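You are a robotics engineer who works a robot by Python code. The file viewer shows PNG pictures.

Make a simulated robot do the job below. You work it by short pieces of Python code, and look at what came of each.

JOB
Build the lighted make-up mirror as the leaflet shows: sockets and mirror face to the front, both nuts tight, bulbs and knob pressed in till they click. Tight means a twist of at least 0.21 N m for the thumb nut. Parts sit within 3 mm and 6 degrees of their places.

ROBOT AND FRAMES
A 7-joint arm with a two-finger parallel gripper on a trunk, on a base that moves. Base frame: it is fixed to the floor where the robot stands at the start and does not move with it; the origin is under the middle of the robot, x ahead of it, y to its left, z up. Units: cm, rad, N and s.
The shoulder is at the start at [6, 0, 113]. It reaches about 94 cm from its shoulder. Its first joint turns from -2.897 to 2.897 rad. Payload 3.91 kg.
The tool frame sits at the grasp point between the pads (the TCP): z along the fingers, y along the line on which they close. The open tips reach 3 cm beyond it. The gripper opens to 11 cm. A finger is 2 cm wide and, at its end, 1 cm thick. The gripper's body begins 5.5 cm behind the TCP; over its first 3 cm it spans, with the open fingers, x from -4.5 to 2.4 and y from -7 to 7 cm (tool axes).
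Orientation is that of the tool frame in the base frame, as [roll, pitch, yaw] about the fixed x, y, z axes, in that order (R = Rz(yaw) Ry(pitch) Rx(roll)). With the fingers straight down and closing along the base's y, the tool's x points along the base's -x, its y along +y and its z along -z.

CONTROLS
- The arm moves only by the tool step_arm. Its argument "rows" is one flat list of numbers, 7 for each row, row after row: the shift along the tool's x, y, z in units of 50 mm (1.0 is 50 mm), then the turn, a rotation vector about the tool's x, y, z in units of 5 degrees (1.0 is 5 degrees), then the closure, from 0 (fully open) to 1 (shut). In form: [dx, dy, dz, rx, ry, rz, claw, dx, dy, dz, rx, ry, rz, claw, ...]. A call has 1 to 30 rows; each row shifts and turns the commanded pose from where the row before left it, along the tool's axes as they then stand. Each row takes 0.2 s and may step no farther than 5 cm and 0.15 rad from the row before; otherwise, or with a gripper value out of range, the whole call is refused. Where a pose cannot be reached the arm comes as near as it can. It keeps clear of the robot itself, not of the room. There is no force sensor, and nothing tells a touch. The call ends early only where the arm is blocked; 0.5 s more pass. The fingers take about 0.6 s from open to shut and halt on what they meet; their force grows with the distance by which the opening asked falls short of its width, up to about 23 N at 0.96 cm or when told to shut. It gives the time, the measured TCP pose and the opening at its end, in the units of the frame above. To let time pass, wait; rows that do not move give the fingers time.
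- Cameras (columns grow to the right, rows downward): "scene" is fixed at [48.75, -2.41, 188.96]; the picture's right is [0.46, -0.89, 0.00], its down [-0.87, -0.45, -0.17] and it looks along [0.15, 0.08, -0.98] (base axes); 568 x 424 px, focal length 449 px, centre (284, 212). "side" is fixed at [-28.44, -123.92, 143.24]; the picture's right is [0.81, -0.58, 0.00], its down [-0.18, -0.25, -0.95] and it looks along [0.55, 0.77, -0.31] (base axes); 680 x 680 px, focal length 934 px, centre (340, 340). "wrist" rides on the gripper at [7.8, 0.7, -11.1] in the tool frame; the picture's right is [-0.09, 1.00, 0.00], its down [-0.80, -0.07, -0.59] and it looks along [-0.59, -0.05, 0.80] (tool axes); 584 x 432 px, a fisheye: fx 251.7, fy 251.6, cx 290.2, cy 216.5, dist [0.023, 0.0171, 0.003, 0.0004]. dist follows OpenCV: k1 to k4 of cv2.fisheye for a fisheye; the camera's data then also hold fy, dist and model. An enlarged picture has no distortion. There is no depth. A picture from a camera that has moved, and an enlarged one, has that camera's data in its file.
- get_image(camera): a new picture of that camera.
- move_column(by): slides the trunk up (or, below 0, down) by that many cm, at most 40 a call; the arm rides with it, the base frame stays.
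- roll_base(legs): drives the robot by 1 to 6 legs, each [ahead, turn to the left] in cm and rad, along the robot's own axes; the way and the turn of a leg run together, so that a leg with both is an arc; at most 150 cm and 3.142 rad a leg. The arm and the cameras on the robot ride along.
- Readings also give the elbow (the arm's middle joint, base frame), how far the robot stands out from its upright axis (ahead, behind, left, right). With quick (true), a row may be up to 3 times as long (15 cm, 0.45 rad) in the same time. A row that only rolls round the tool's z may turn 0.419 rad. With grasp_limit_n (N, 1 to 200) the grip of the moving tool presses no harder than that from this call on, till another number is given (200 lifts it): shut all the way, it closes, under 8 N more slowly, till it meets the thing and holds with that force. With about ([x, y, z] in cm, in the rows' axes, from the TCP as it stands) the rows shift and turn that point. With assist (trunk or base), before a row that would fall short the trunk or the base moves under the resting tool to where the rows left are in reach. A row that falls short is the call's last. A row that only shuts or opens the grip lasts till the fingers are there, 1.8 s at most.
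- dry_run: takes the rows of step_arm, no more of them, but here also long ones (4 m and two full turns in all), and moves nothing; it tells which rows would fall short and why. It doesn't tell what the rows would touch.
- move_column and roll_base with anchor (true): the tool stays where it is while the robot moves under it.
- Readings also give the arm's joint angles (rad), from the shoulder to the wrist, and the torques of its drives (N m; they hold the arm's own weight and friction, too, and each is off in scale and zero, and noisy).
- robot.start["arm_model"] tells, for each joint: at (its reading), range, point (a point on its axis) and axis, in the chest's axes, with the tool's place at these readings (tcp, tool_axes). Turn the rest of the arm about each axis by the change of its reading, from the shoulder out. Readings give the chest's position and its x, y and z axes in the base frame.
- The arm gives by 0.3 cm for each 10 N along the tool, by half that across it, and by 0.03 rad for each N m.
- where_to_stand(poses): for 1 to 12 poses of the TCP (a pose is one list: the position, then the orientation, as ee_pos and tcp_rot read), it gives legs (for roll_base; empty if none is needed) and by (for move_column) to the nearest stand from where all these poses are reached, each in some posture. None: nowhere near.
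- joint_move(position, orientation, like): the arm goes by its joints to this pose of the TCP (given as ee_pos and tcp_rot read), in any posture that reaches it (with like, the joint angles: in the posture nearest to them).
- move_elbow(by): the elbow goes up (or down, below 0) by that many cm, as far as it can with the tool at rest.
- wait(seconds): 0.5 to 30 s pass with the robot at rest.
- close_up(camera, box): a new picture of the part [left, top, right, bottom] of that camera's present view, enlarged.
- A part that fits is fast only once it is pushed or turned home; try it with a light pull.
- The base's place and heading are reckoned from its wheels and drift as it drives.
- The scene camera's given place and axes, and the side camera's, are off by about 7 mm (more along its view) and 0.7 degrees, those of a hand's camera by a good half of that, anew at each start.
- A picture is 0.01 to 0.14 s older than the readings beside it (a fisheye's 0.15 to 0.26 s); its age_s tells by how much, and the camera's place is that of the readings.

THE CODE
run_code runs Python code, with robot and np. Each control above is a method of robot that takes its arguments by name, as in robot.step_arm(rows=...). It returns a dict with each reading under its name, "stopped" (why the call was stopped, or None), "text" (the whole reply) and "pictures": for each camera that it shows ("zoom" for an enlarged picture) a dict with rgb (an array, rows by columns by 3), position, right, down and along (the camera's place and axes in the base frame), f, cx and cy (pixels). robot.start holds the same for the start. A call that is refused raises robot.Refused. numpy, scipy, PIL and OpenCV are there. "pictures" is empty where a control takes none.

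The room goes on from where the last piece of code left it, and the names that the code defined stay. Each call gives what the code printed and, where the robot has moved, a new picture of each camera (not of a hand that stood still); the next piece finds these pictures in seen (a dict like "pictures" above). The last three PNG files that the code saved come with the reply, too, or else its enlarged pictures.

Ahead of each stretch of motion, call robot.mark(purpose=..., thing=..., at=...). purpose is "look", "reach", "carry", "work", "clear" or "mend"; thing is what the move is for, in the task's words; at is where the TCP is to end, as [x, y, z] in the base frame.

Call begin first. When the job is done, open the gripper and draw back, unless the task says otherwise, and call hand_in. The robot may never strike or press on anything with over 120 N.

Request:
begin()

```text
The code runs in /workdir/runs/start0.
clock: 0.0
ee_pos: [35.94, -16.34, 115.3]
tcp_rot: [-3.141, 0.0, -3.141]
opening: 10.99
joint angles: [0.394, -0.038, -0.103, 2.166, -0.005, 1.016, -0.494]
joint torques: [-0.36, -8.7, 0.12, -7.51, 0.0, -0.01, 0.0]
elbow: [7.87, -1.2, 150.98]
trunk travel left (down, up): [-57.5, 3.5]
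robot x, y, heading: [-0.02, 0.54, 0.001]
stands out: [41.5, 25.0, 25.8, 25.8]
chest position: [0.03, -0.04, 113.02]
chest axes: [[1.0, 0.0, 0.0], [0.0, 1.0, 0.0], [0.0, 0.0, 1.0]]
at 0 s; pictures: scene, wrist, side
```

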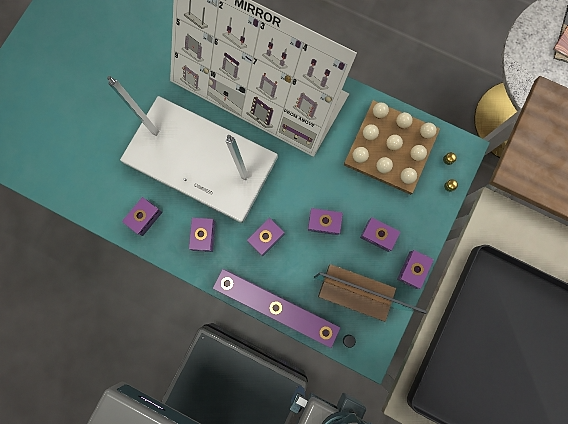

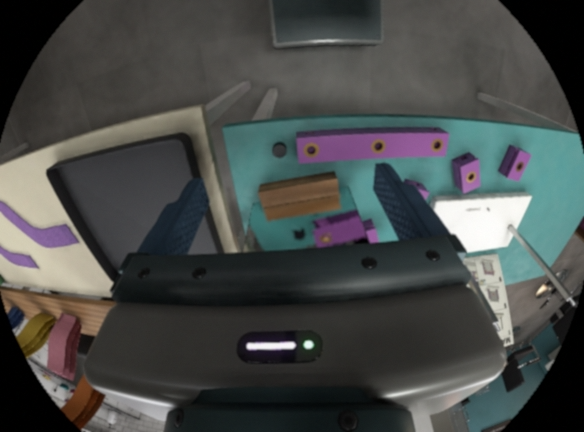

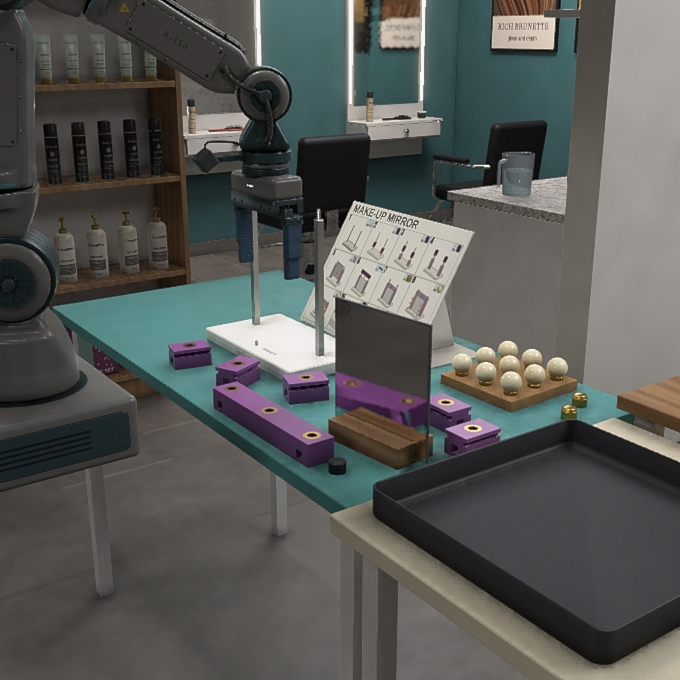

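```python
from PIL import Image
import json
def show(pic,name,scale=1):
    im=Image.fromarray(np.asarray(pic['rgb']).astype(np.uint8))
    if scale!=1: im=im.resize((int(im.width*scale),int(im.height*scale)),Image.LANCZOS)
    im.save(name)
for k,v in robot.start.items():
    if k not in('pictures',): print(k,v)
for k,v in robot.start['pictures'].items(): print(k,{a:b for a,b in v.items() if a!='rgb'})
r=robot.close_up(camera='scene',box=[165,0,365,160]); show(r['pictures']['zoom'],'a.png'); print(r['text'])
r=robot.close_up(camera='side',box=[320,195,480,355]); show(r['pictures']['zoom'],'b.png'); print({a:b for a,b in r['pictures']['zoom'].items() if a!='rgb'})
```

```text
stopped None
text clock: 0.0
ee_pos: [35.94, -16.34, 115.3]
tcp_rot: [-3.141, 0.0, -3.141]
opening: 10.99
joint angles: [0.394, -0.038, -0.103, 2.166, -0.005, 1.016, -0.494]
joint torques: [-0.36, -8.7, 0.12, -7.51, 0.0, -0.01, 0.0]
elbow: [7.87, -1.2, 150.98]
trunk travel left (down, up): [-57.5, 3.5]
robot x, y, heading: [-0.02, 0.54, 0.001]
stands out: [41.5, 25.0, 25.8, 25.8]
chest position: [0.03, -0.04, 113.02]
chest axes: [[1.0, 0.0, 0.0], [0.0, 1.0, 0.0], [0.0, 0.0, 1.0]]
clock 0.0
ee_pos [35.94, -16.34, 115.3]
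tcp_rot [-3.141, 0.0, -3.141]
opening 10.99
joint angles [0.394, -0.038, -0.103, 2.166, -0.005, 1.016, -0.494]
joint torques [-0.36, -8.7, 0.12, -7.51, 0.0, -0.01, 0.0]
elbow [7.87, -1.2, 150.98]
trunk travel left (down, up) [-57.5, 3.5]
robot x, y, heading [-0.02, 0.54, 0.001]
stands out [41.5, 25.0, 25.8, 25.8]
chest position [0.03, -0.04, 113.02]
chest axes [[1.0, 0.0, 0.0], [0.0, 1.0, 0.0], [0.0, 0.0, 1.0]]
arm_model {'at': [0.3941, -0.03892, -0.10263, 2.16526, -0.00593, 1.01578, -0.4941], 'range': [[-2.86234, 2.86234], [-1.46608, 2.05949], [-2.56563, 2.56563], [0.03491, 2.56563], [-2.86234, 2.86234], [-2.00713, 2.00713], [-3.00197, 3.00197]], 'point': [[6.0, 0.0, -15.99], [6.0, 0.0, 0.01], [5.59, 0.17, 11.4], [7.96, -1.24, 38.12], [18.08, -6.71, 35.43], [35.88, -16.3, 22.87], [35.87, -16.3, 15.87]], 'axis': [[0.0, 0.0, -1.0], [0.384, 0.9233, 0.0], [-0.0359, 0.0149, 0.9992], [0.4764, 0.8792, 0.004], [0.7479, -0.4029, -0.5276], [0.4737, 0.8807, -0.001], [-0.0011, -0.0005, -1.0]], 'slides': [False, False, False, False, False, False, False], 'tcp': [35.86, -16.31, 2.37], 'tool_axes': [[-1.0, -0.0006, 0.0011], [-0.0006, 1.0, -0.0005], [-0.0011, -0.0005, -1.0]]}
scene {'position': array([ 48.75,  -2.41, 188.96]), 'right': array([ 0.4611, -0.8874,  0.    ]), 'down': array([-0.874 , -0.4541, -0.1729]), 'along': array([ 0.1534,  0.0797, -0.9849]), 'f': 448.9, 'cx': 284.0, 'cy': 212.0, 'age_s': 0.038}
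wrist {'position': array([ 28.01, -15.7 , 126.59]), 'right': array([ 8.640e-02,  9.963e-01, -4.000e-04]), 'down': array([ 0.8017, -0.0694,  0.5937]), 'along': array([ 0.5914, -0.0515, -0.8046]), 'f': 251.7, 'cx': 290.2, 'cy': 216.5, 'fy': 251.6, 'dist': array([0.023 , 0.0171, 0.003 , 0.0004]), 'model': 'fisheye', 'age_s': 0.187}
side {'position': array([ -28.44, -123.92,  143.24]), 'right': array([ 0.8147, -0.5799,  0.    ]), 'down': array([-0.181 , -0.2542, -0.9501]), 'along': array([ 0.551,  0.774, -0.312]), 'f': 934.1, 'cx': 340.0, 'cy': 340.0, 'age_s': 0.039}
2.65 times; it has an f, cx and cy of its own
{'position': array([ -28.44, -123.92,  143.24]), 'right': array([ 0.8147, -0.5799,  0.    ]), 'down': array([-0.181 , -0.2542, -0.9501]), 'along': array([ 0.551,  0.774, -0.312]), 'f': 3970.1, 'cx': 85.0, 'cy': 616.2, 'age_s': 0.039}
at 0 s; pictures: a.png, b.png
```

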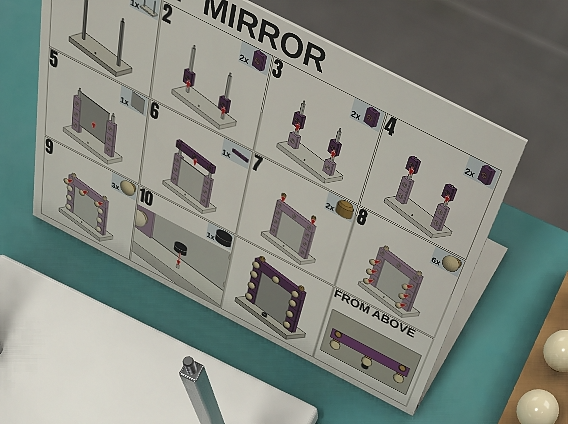

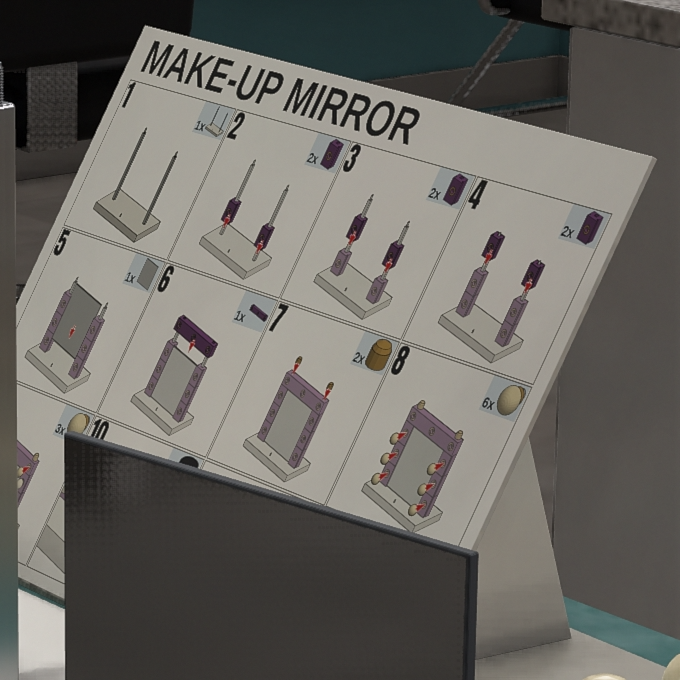

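```python
import cv2
def zoom(cam,box,name=None,scale=1):
    r=robot.close_up(camera=cam,box=[float(x) for x in box]); p=r['pictures']['zoom']
    if name: show(p,name,scale)
    return p
p1=zoom('scene',[165,0,260,72],'a.png',2)
p2=zoom('scene',[165,50,260,122],'b.png',2)
p3=zoom('scene',[235,75,335,150],'c.png',2)
```

```text
at 0 s; pictures: a.png, b.png, c.png
```

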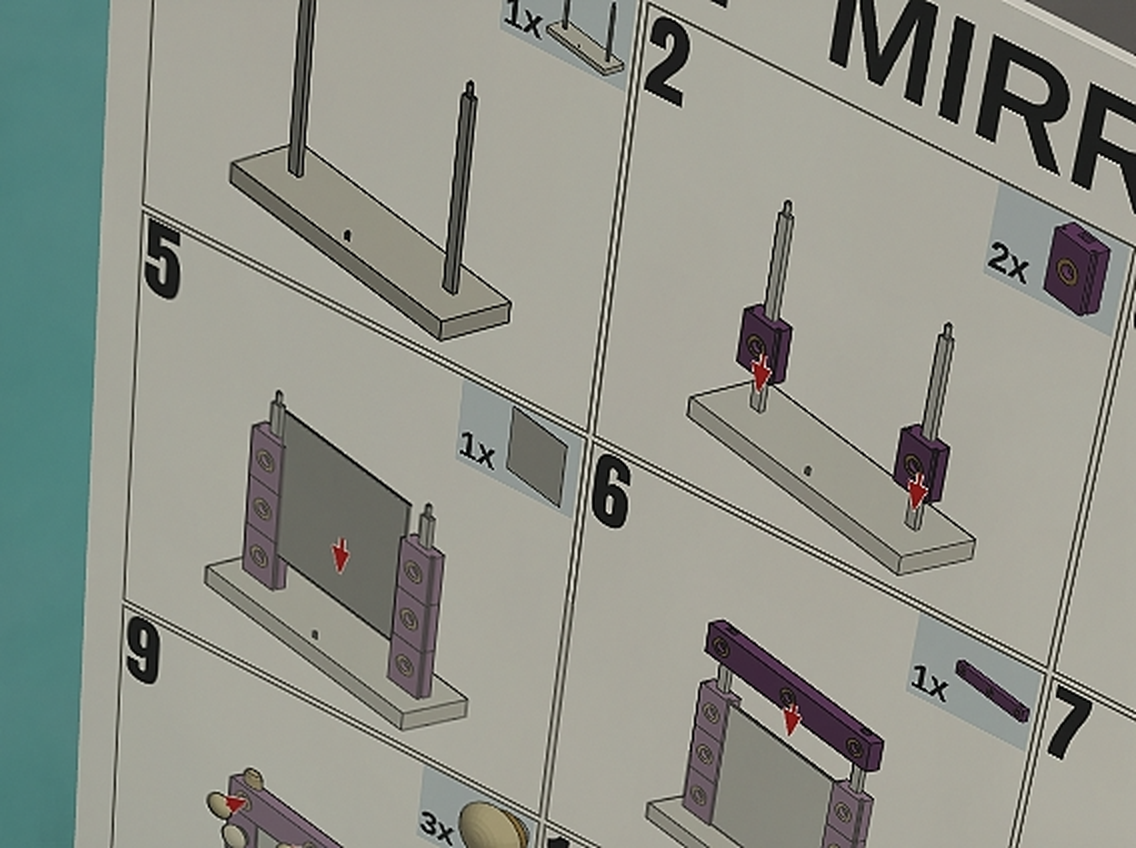

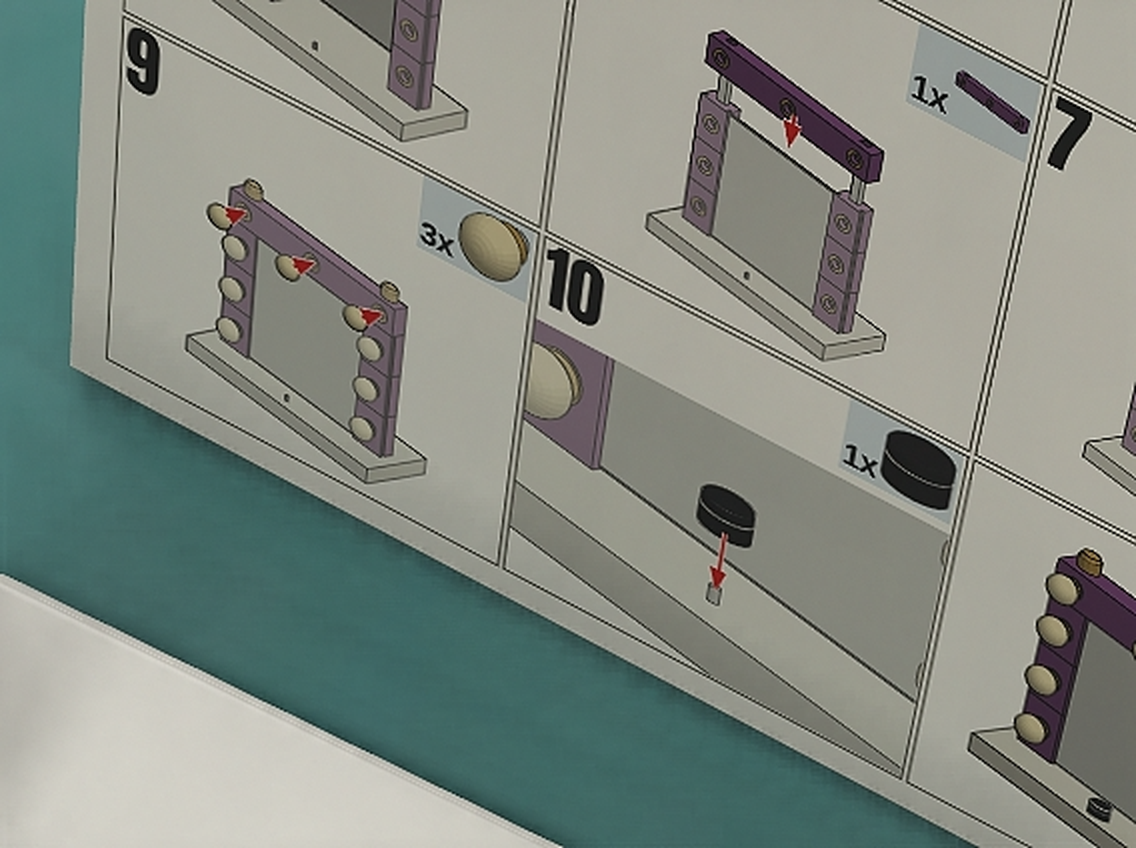

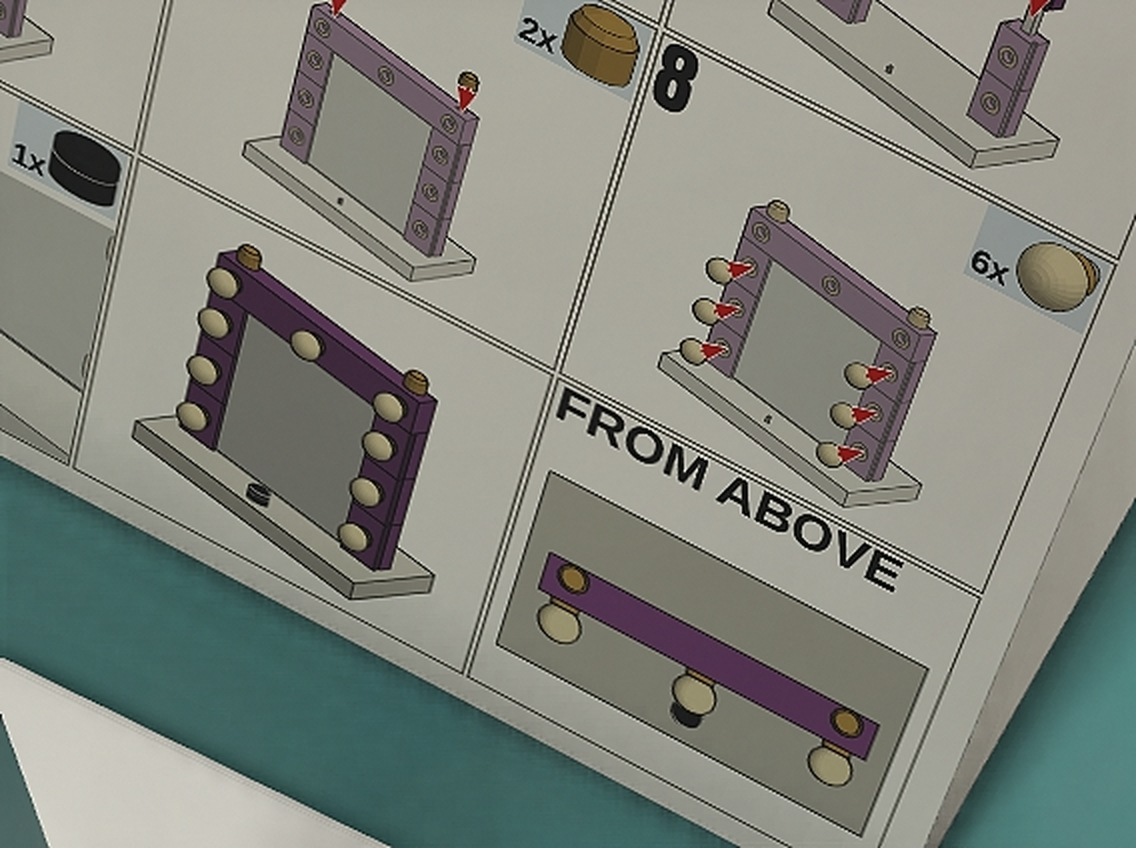

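```python
p1=zoom('side',[335,205,415,285],'a.png',1.5)
p2=zoom('side',[395,220,475,300],'b.png',1.5)
p3=zoom('side',[320,245,440,330],'c.png',1.5)
```

```text
at 0 s; pictures: a.png, b.png, c.png
```

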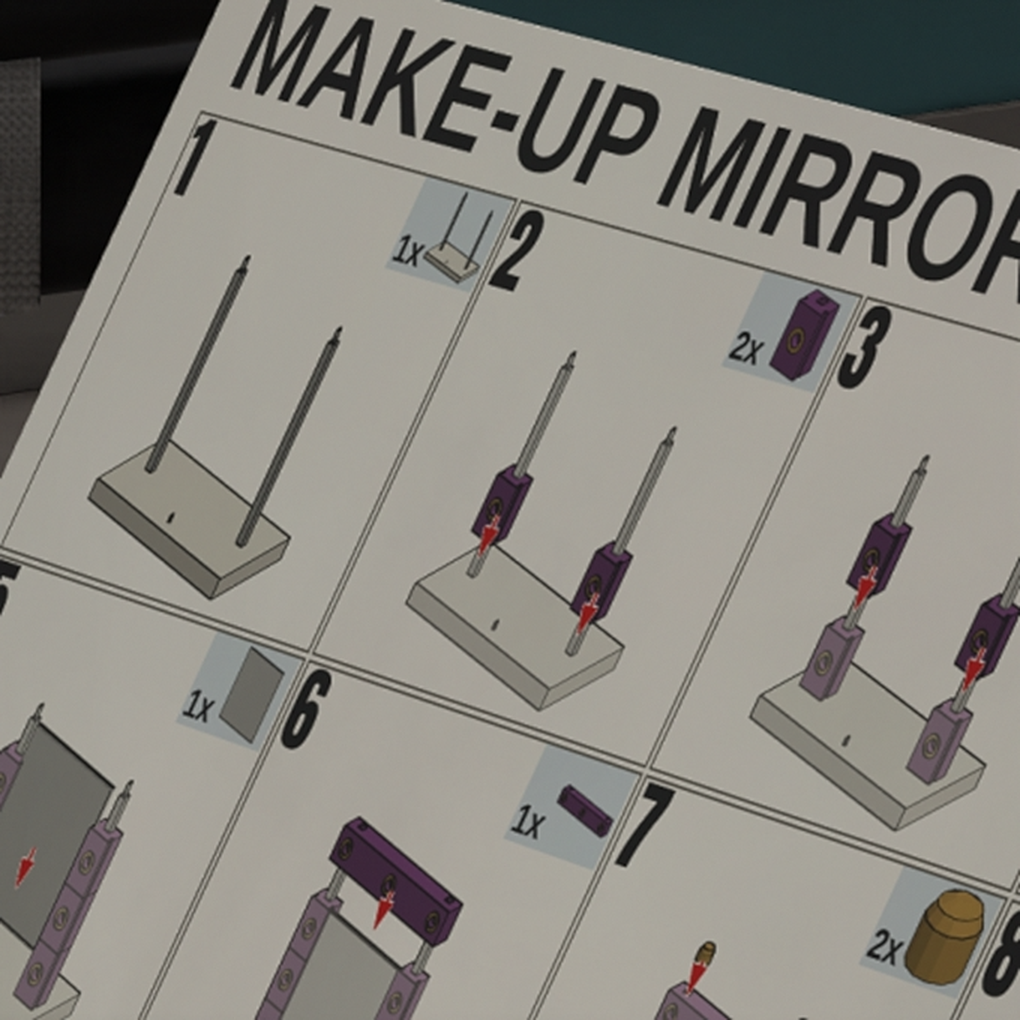

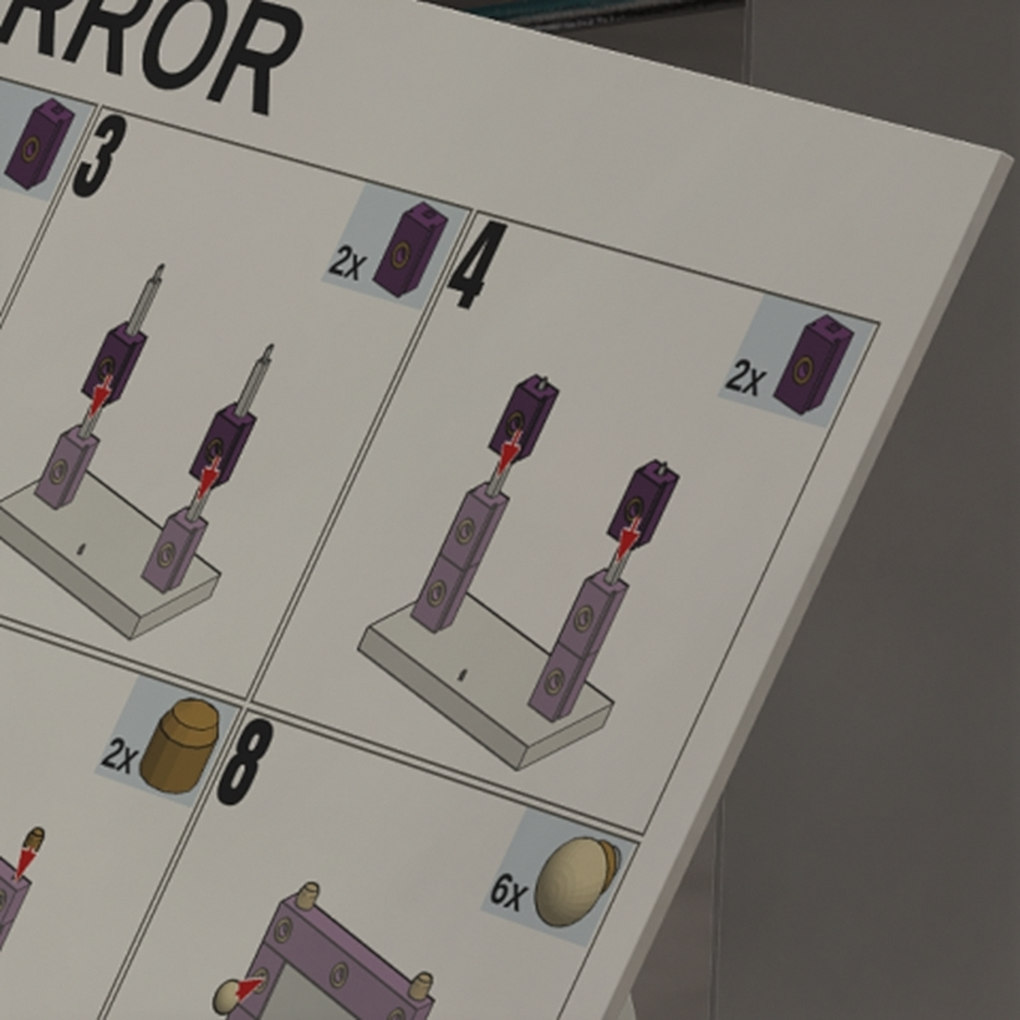

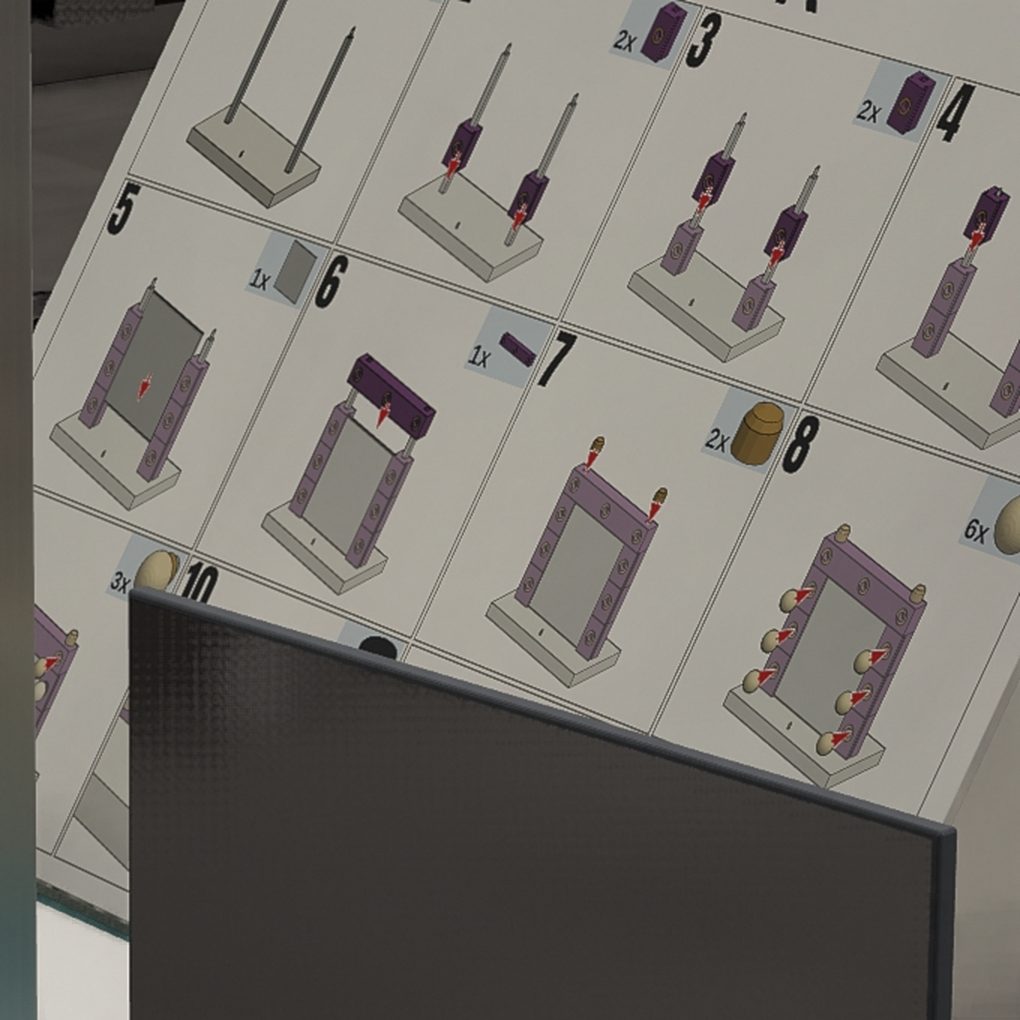

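```python
Z={}
Z['s_blocksL']=zoom('side',[160,320,273,433],'a.png',1.5)
Z['s_blocksM']=zoom('side',[260,360,373,473],'b.png',1.5)
Z['s_blocksR']=zoom('side',[400,370,513,483],'c.png',1.5)
```

```text
at 0 s; pictures: a.png, b.png, c.png
```

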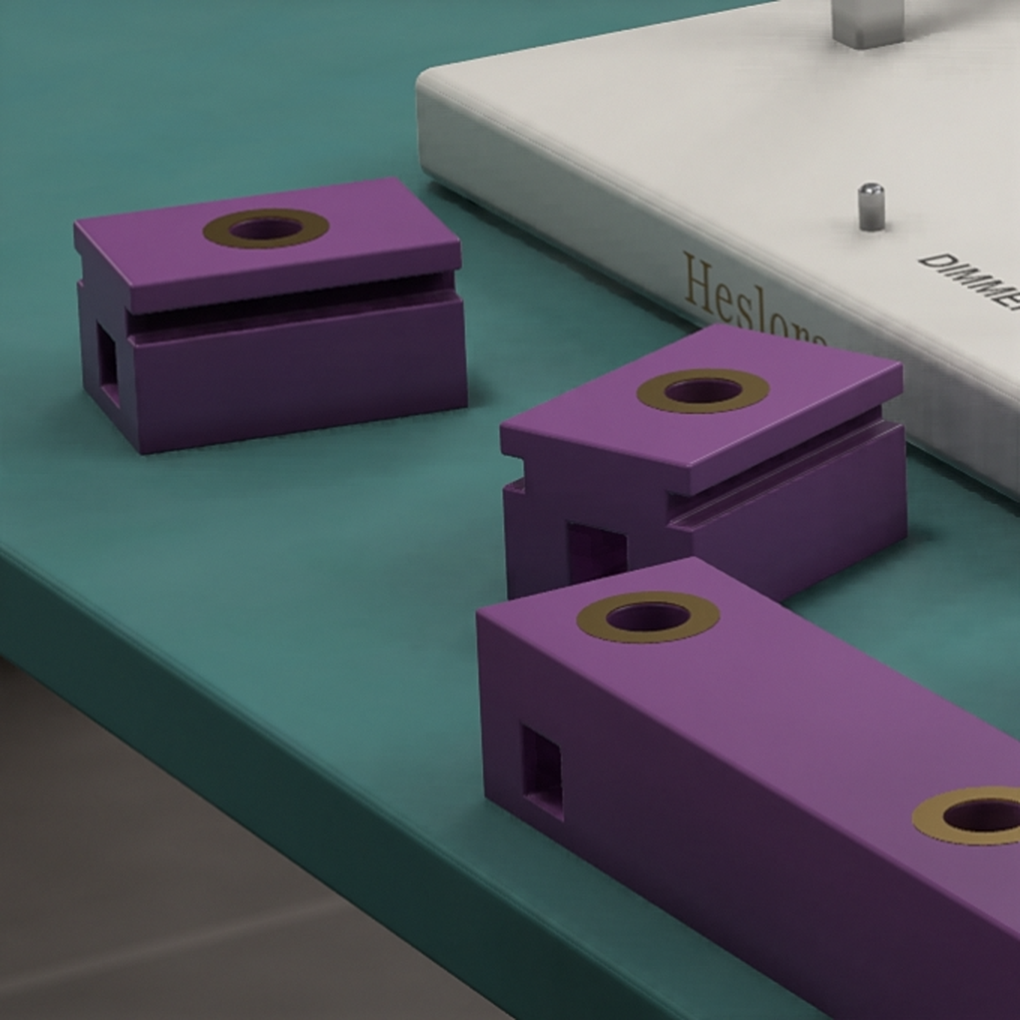

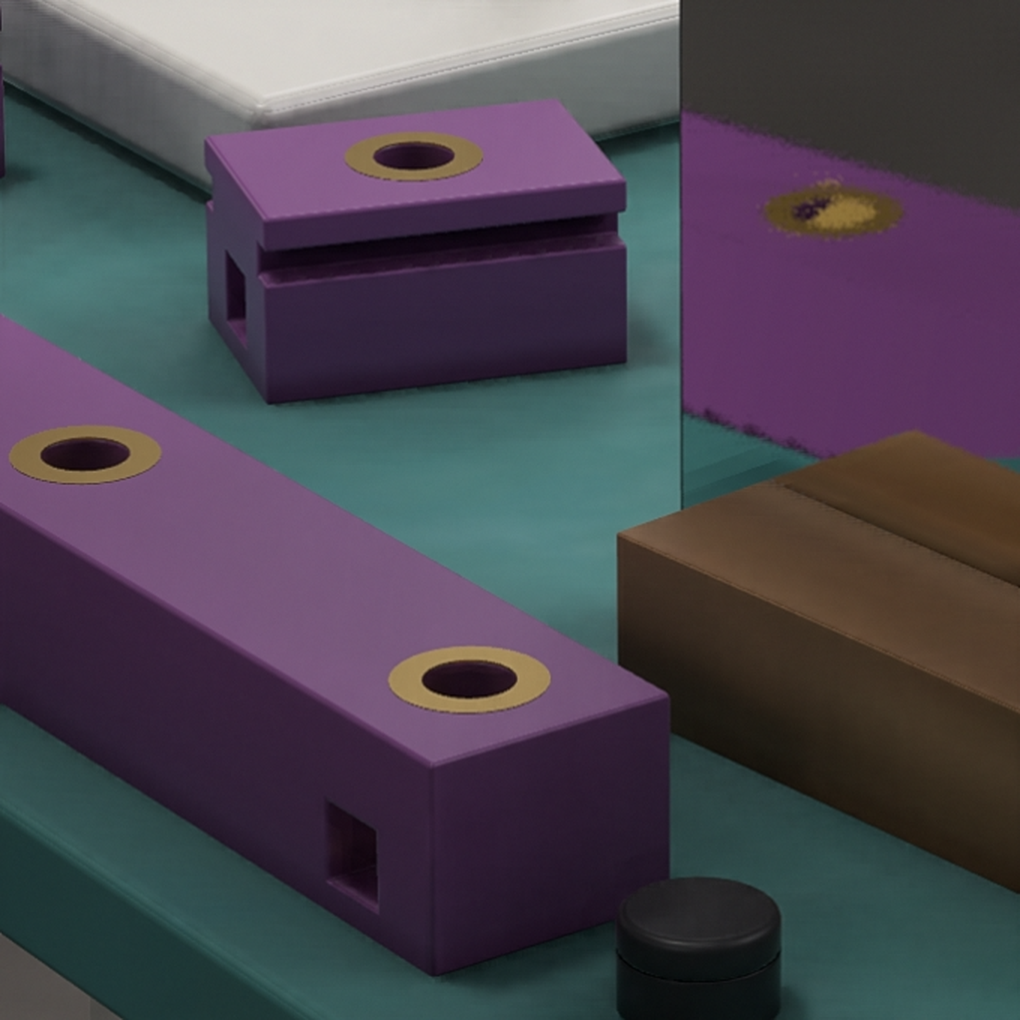

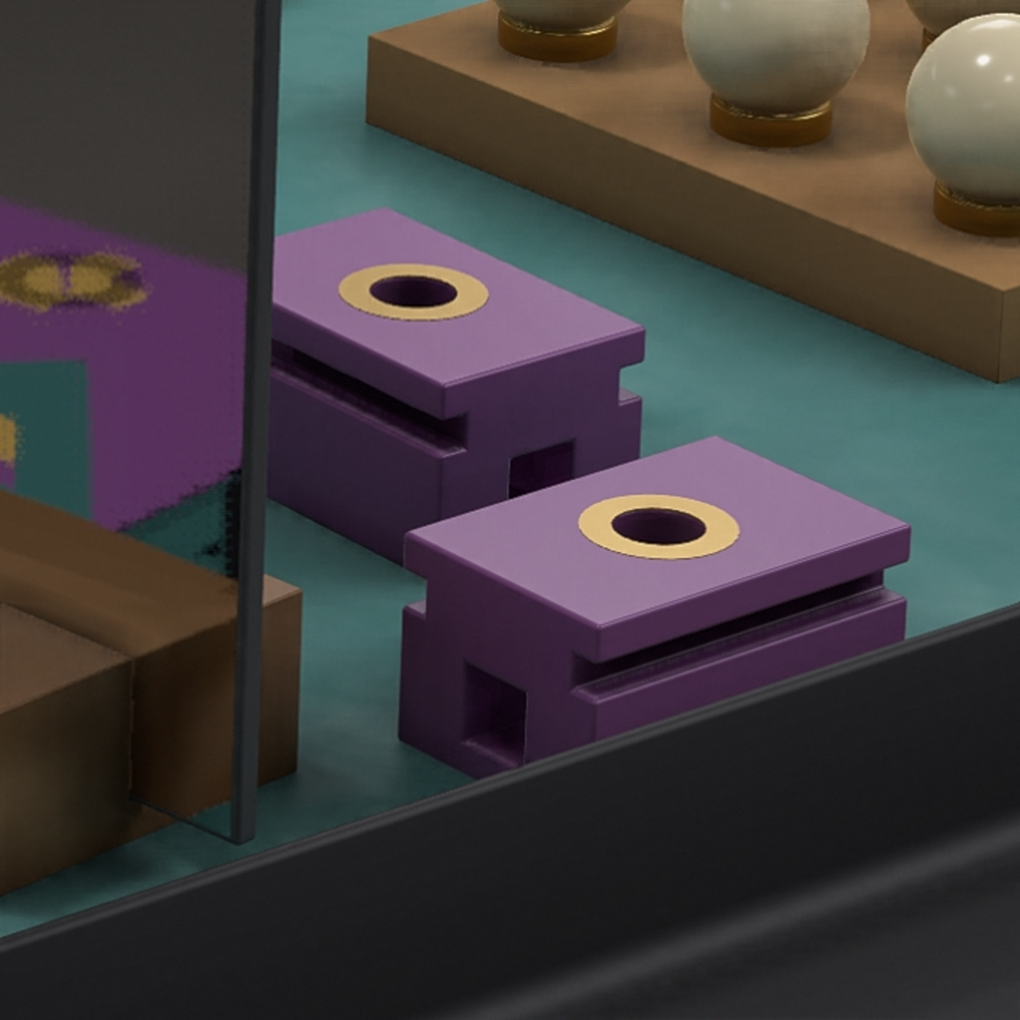

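```python
Z['t_blocksL']=zoom('scene',[115,185,225,267],'a.png',2)
Z['t_blocksM']=zoom('scene',[240,190,350,272],'b.png',2)
Z['t_blocksR']=zoom('scene',[345,210,455,292],'c.png',2)
```

```text
at 0 s; pictures: a.png, b.png, c.png
```

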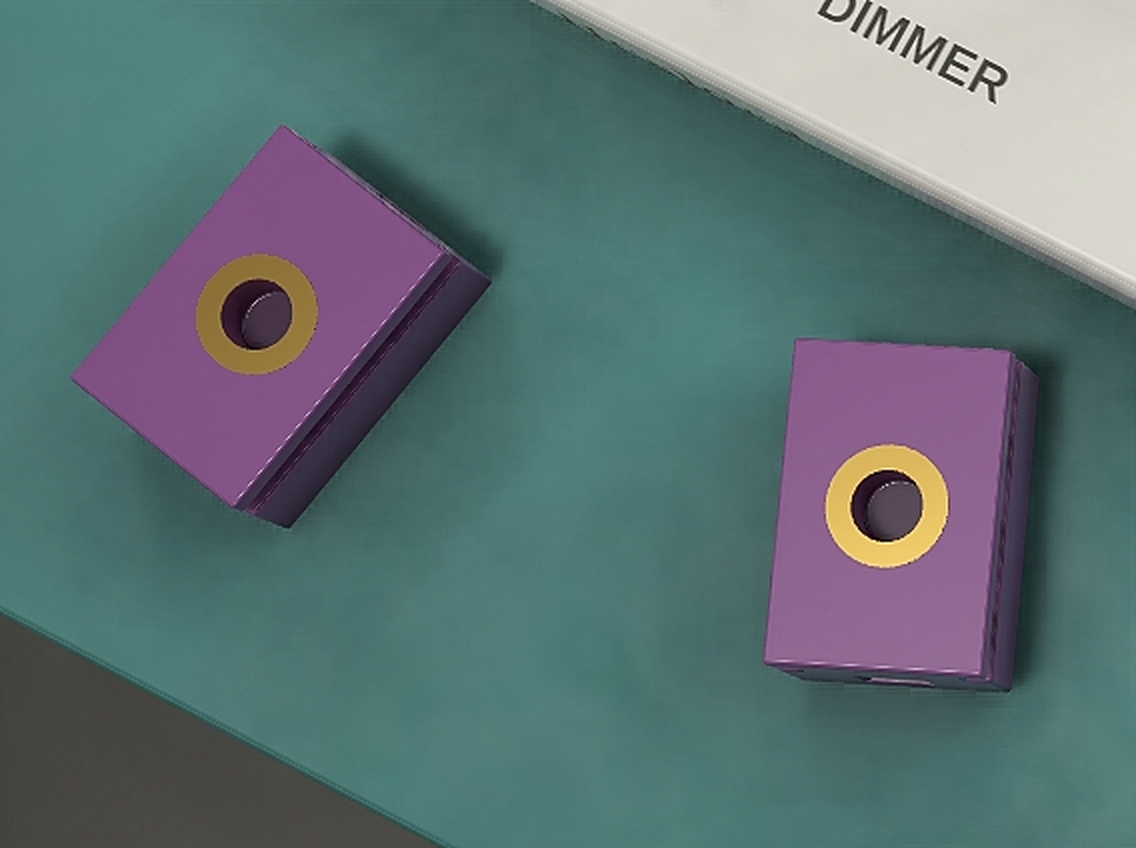

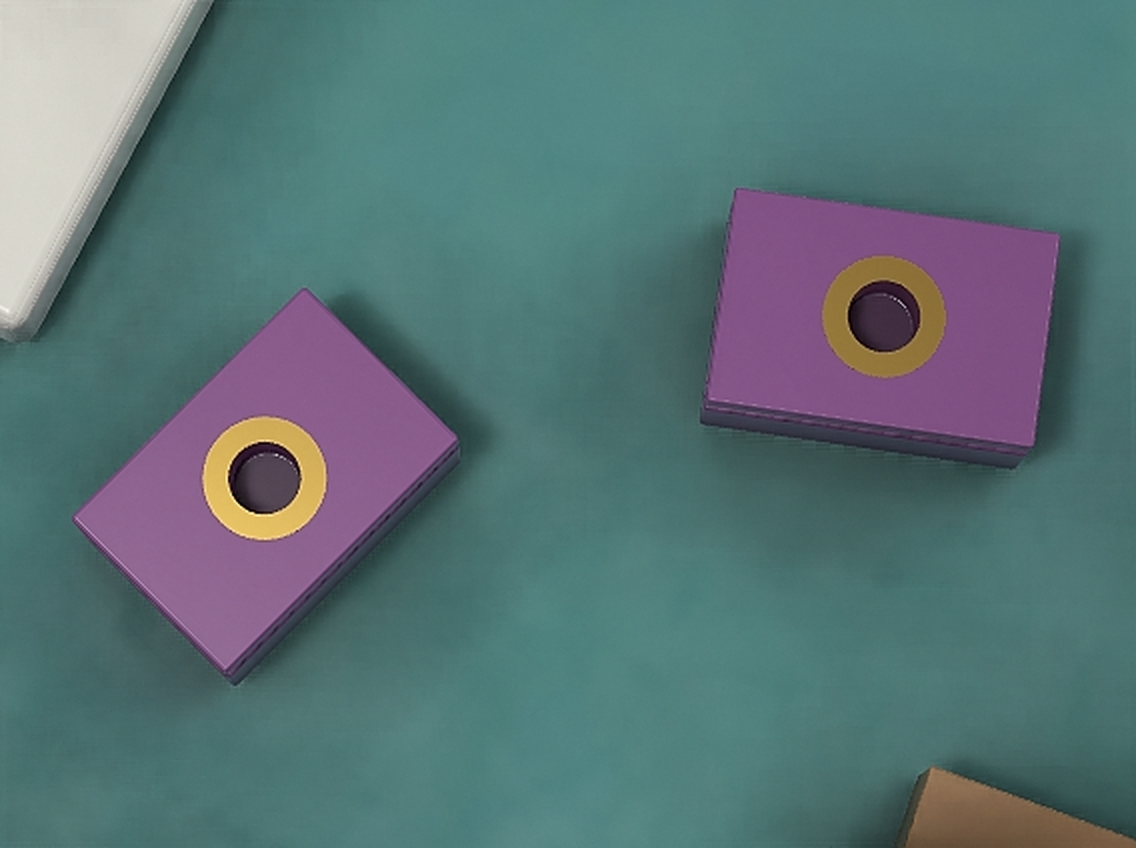

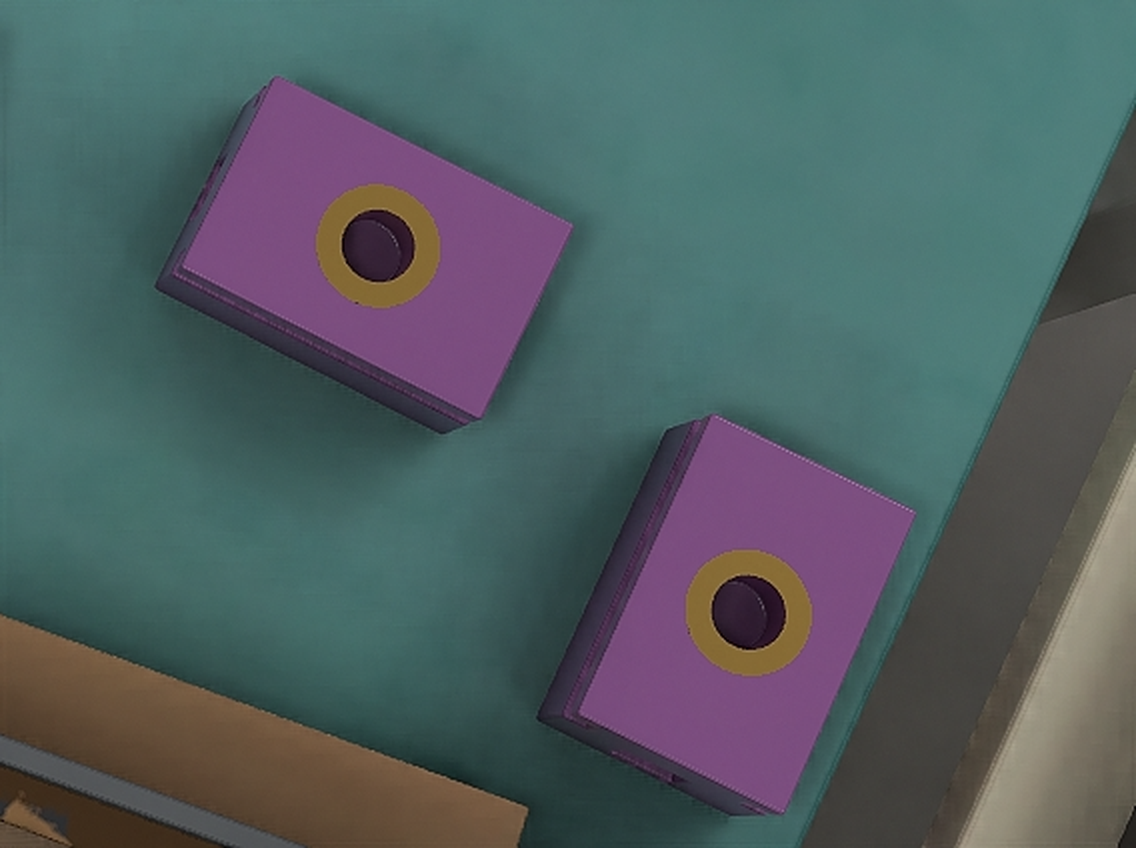

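```python
Z['s_bulbs']=zoom('side',[435,330,605,430],'a.png',1.5)
Z['s_posts']=zoom('side',[230,195,343,308],'b.png',1.5)
Z['t_bulbs']=zoom('scene',[335,95,475,200],'c.png',2)
```

```text
at 0 s; pictures: a.png, b.png, c.png
```

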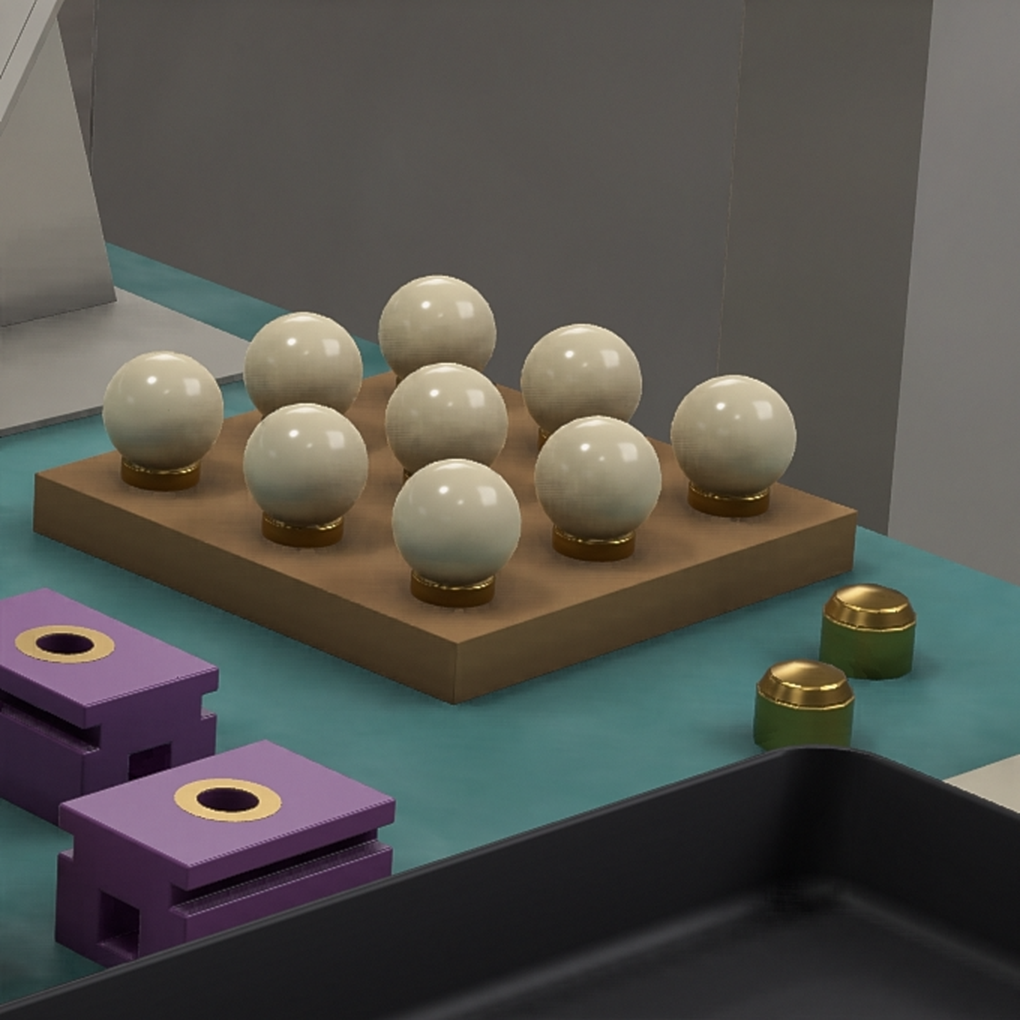

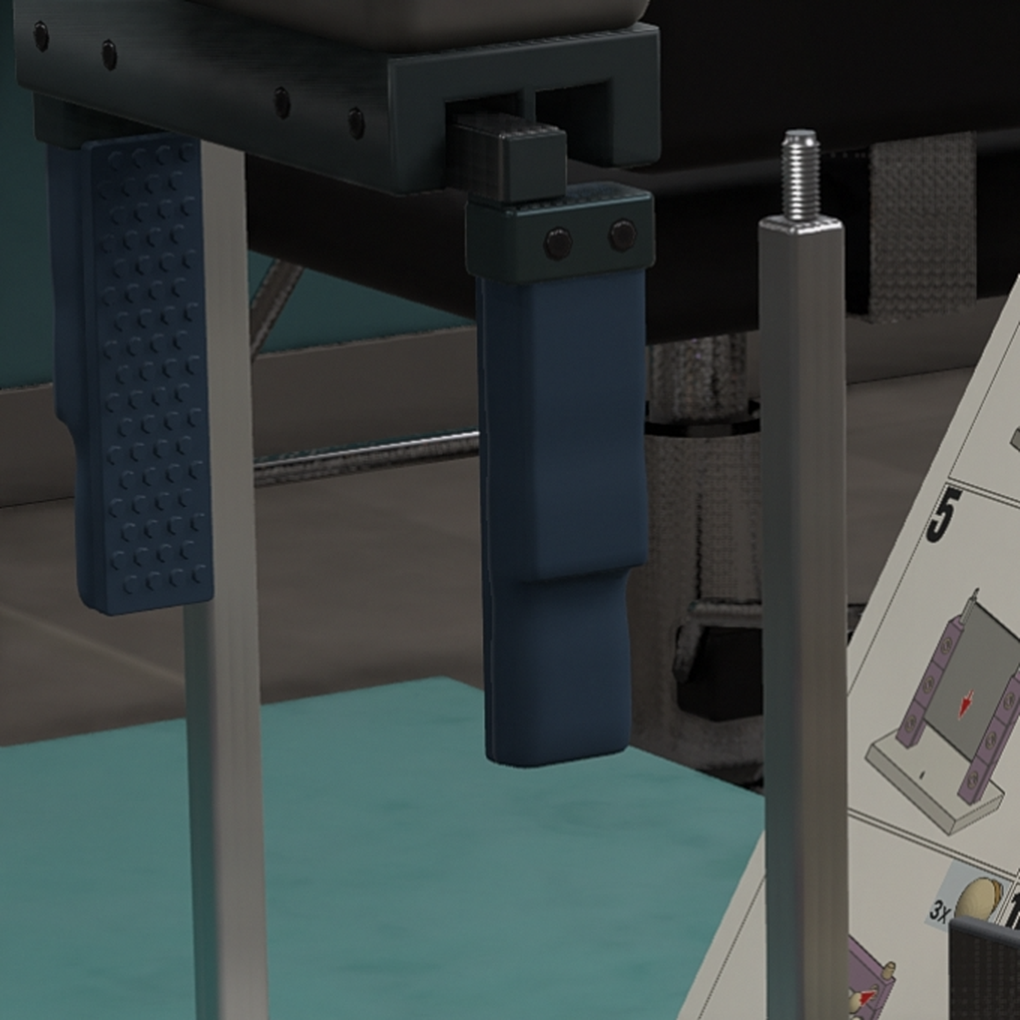

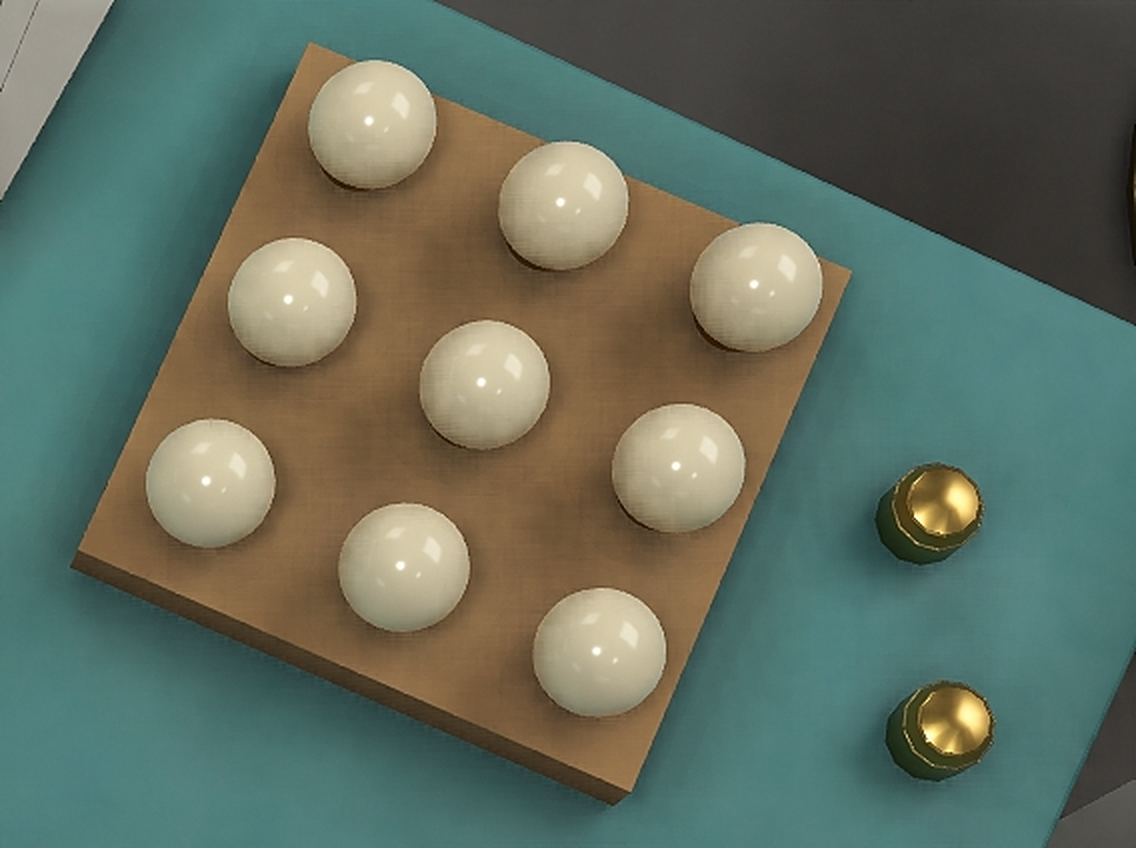

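```python
Z['t_base']=zoom('scene',[95,65,295,225],'a.png',2)
Z['t_bar']=zoom('scene',[205,255,365,360],'b.png',2)
Z['t_mirror']=zoom('scene',[305,250,435,347],'c.png',2)
for k,v in Z.items(): print(k,v['rgb'].shape,v['f'],v['cx'],v['cy'])
```

```text
s_blocksL (680, 680, 3) 5621.4 1083.2 120.4
s_blocksM (680, 680, 3) 5621.4 481.4 -120.4
s_blocksR (680, 680, 3) 5621.4 -361.1 -180.5
t_blocksL (424, 568, 3) 2317.9 872.7 139.7
t_blocksM (424, 568, 3) 2317.9 227.2 113.9
t_blocksR (424, 568, 3) 2317.9 -315.0 10.6
s_bulbs (680, 680, 3) 3736.6 -380.0 180.0
s_posts (680, 680, 3) 5621.4 661.9 872.6
t_bulbs (424, 568, 3) 1812.6 -204.6 472.5
t_base (424, 568, 3) 1189.5 519.9 389.5
t_bar (424, 568, 3) 1593.5 280.4 -127.0
t_mirror (424, 568, 3) 1961.3 -91.8 -165.9
at 0 s; pictures: a.png, b.png, c.png
```

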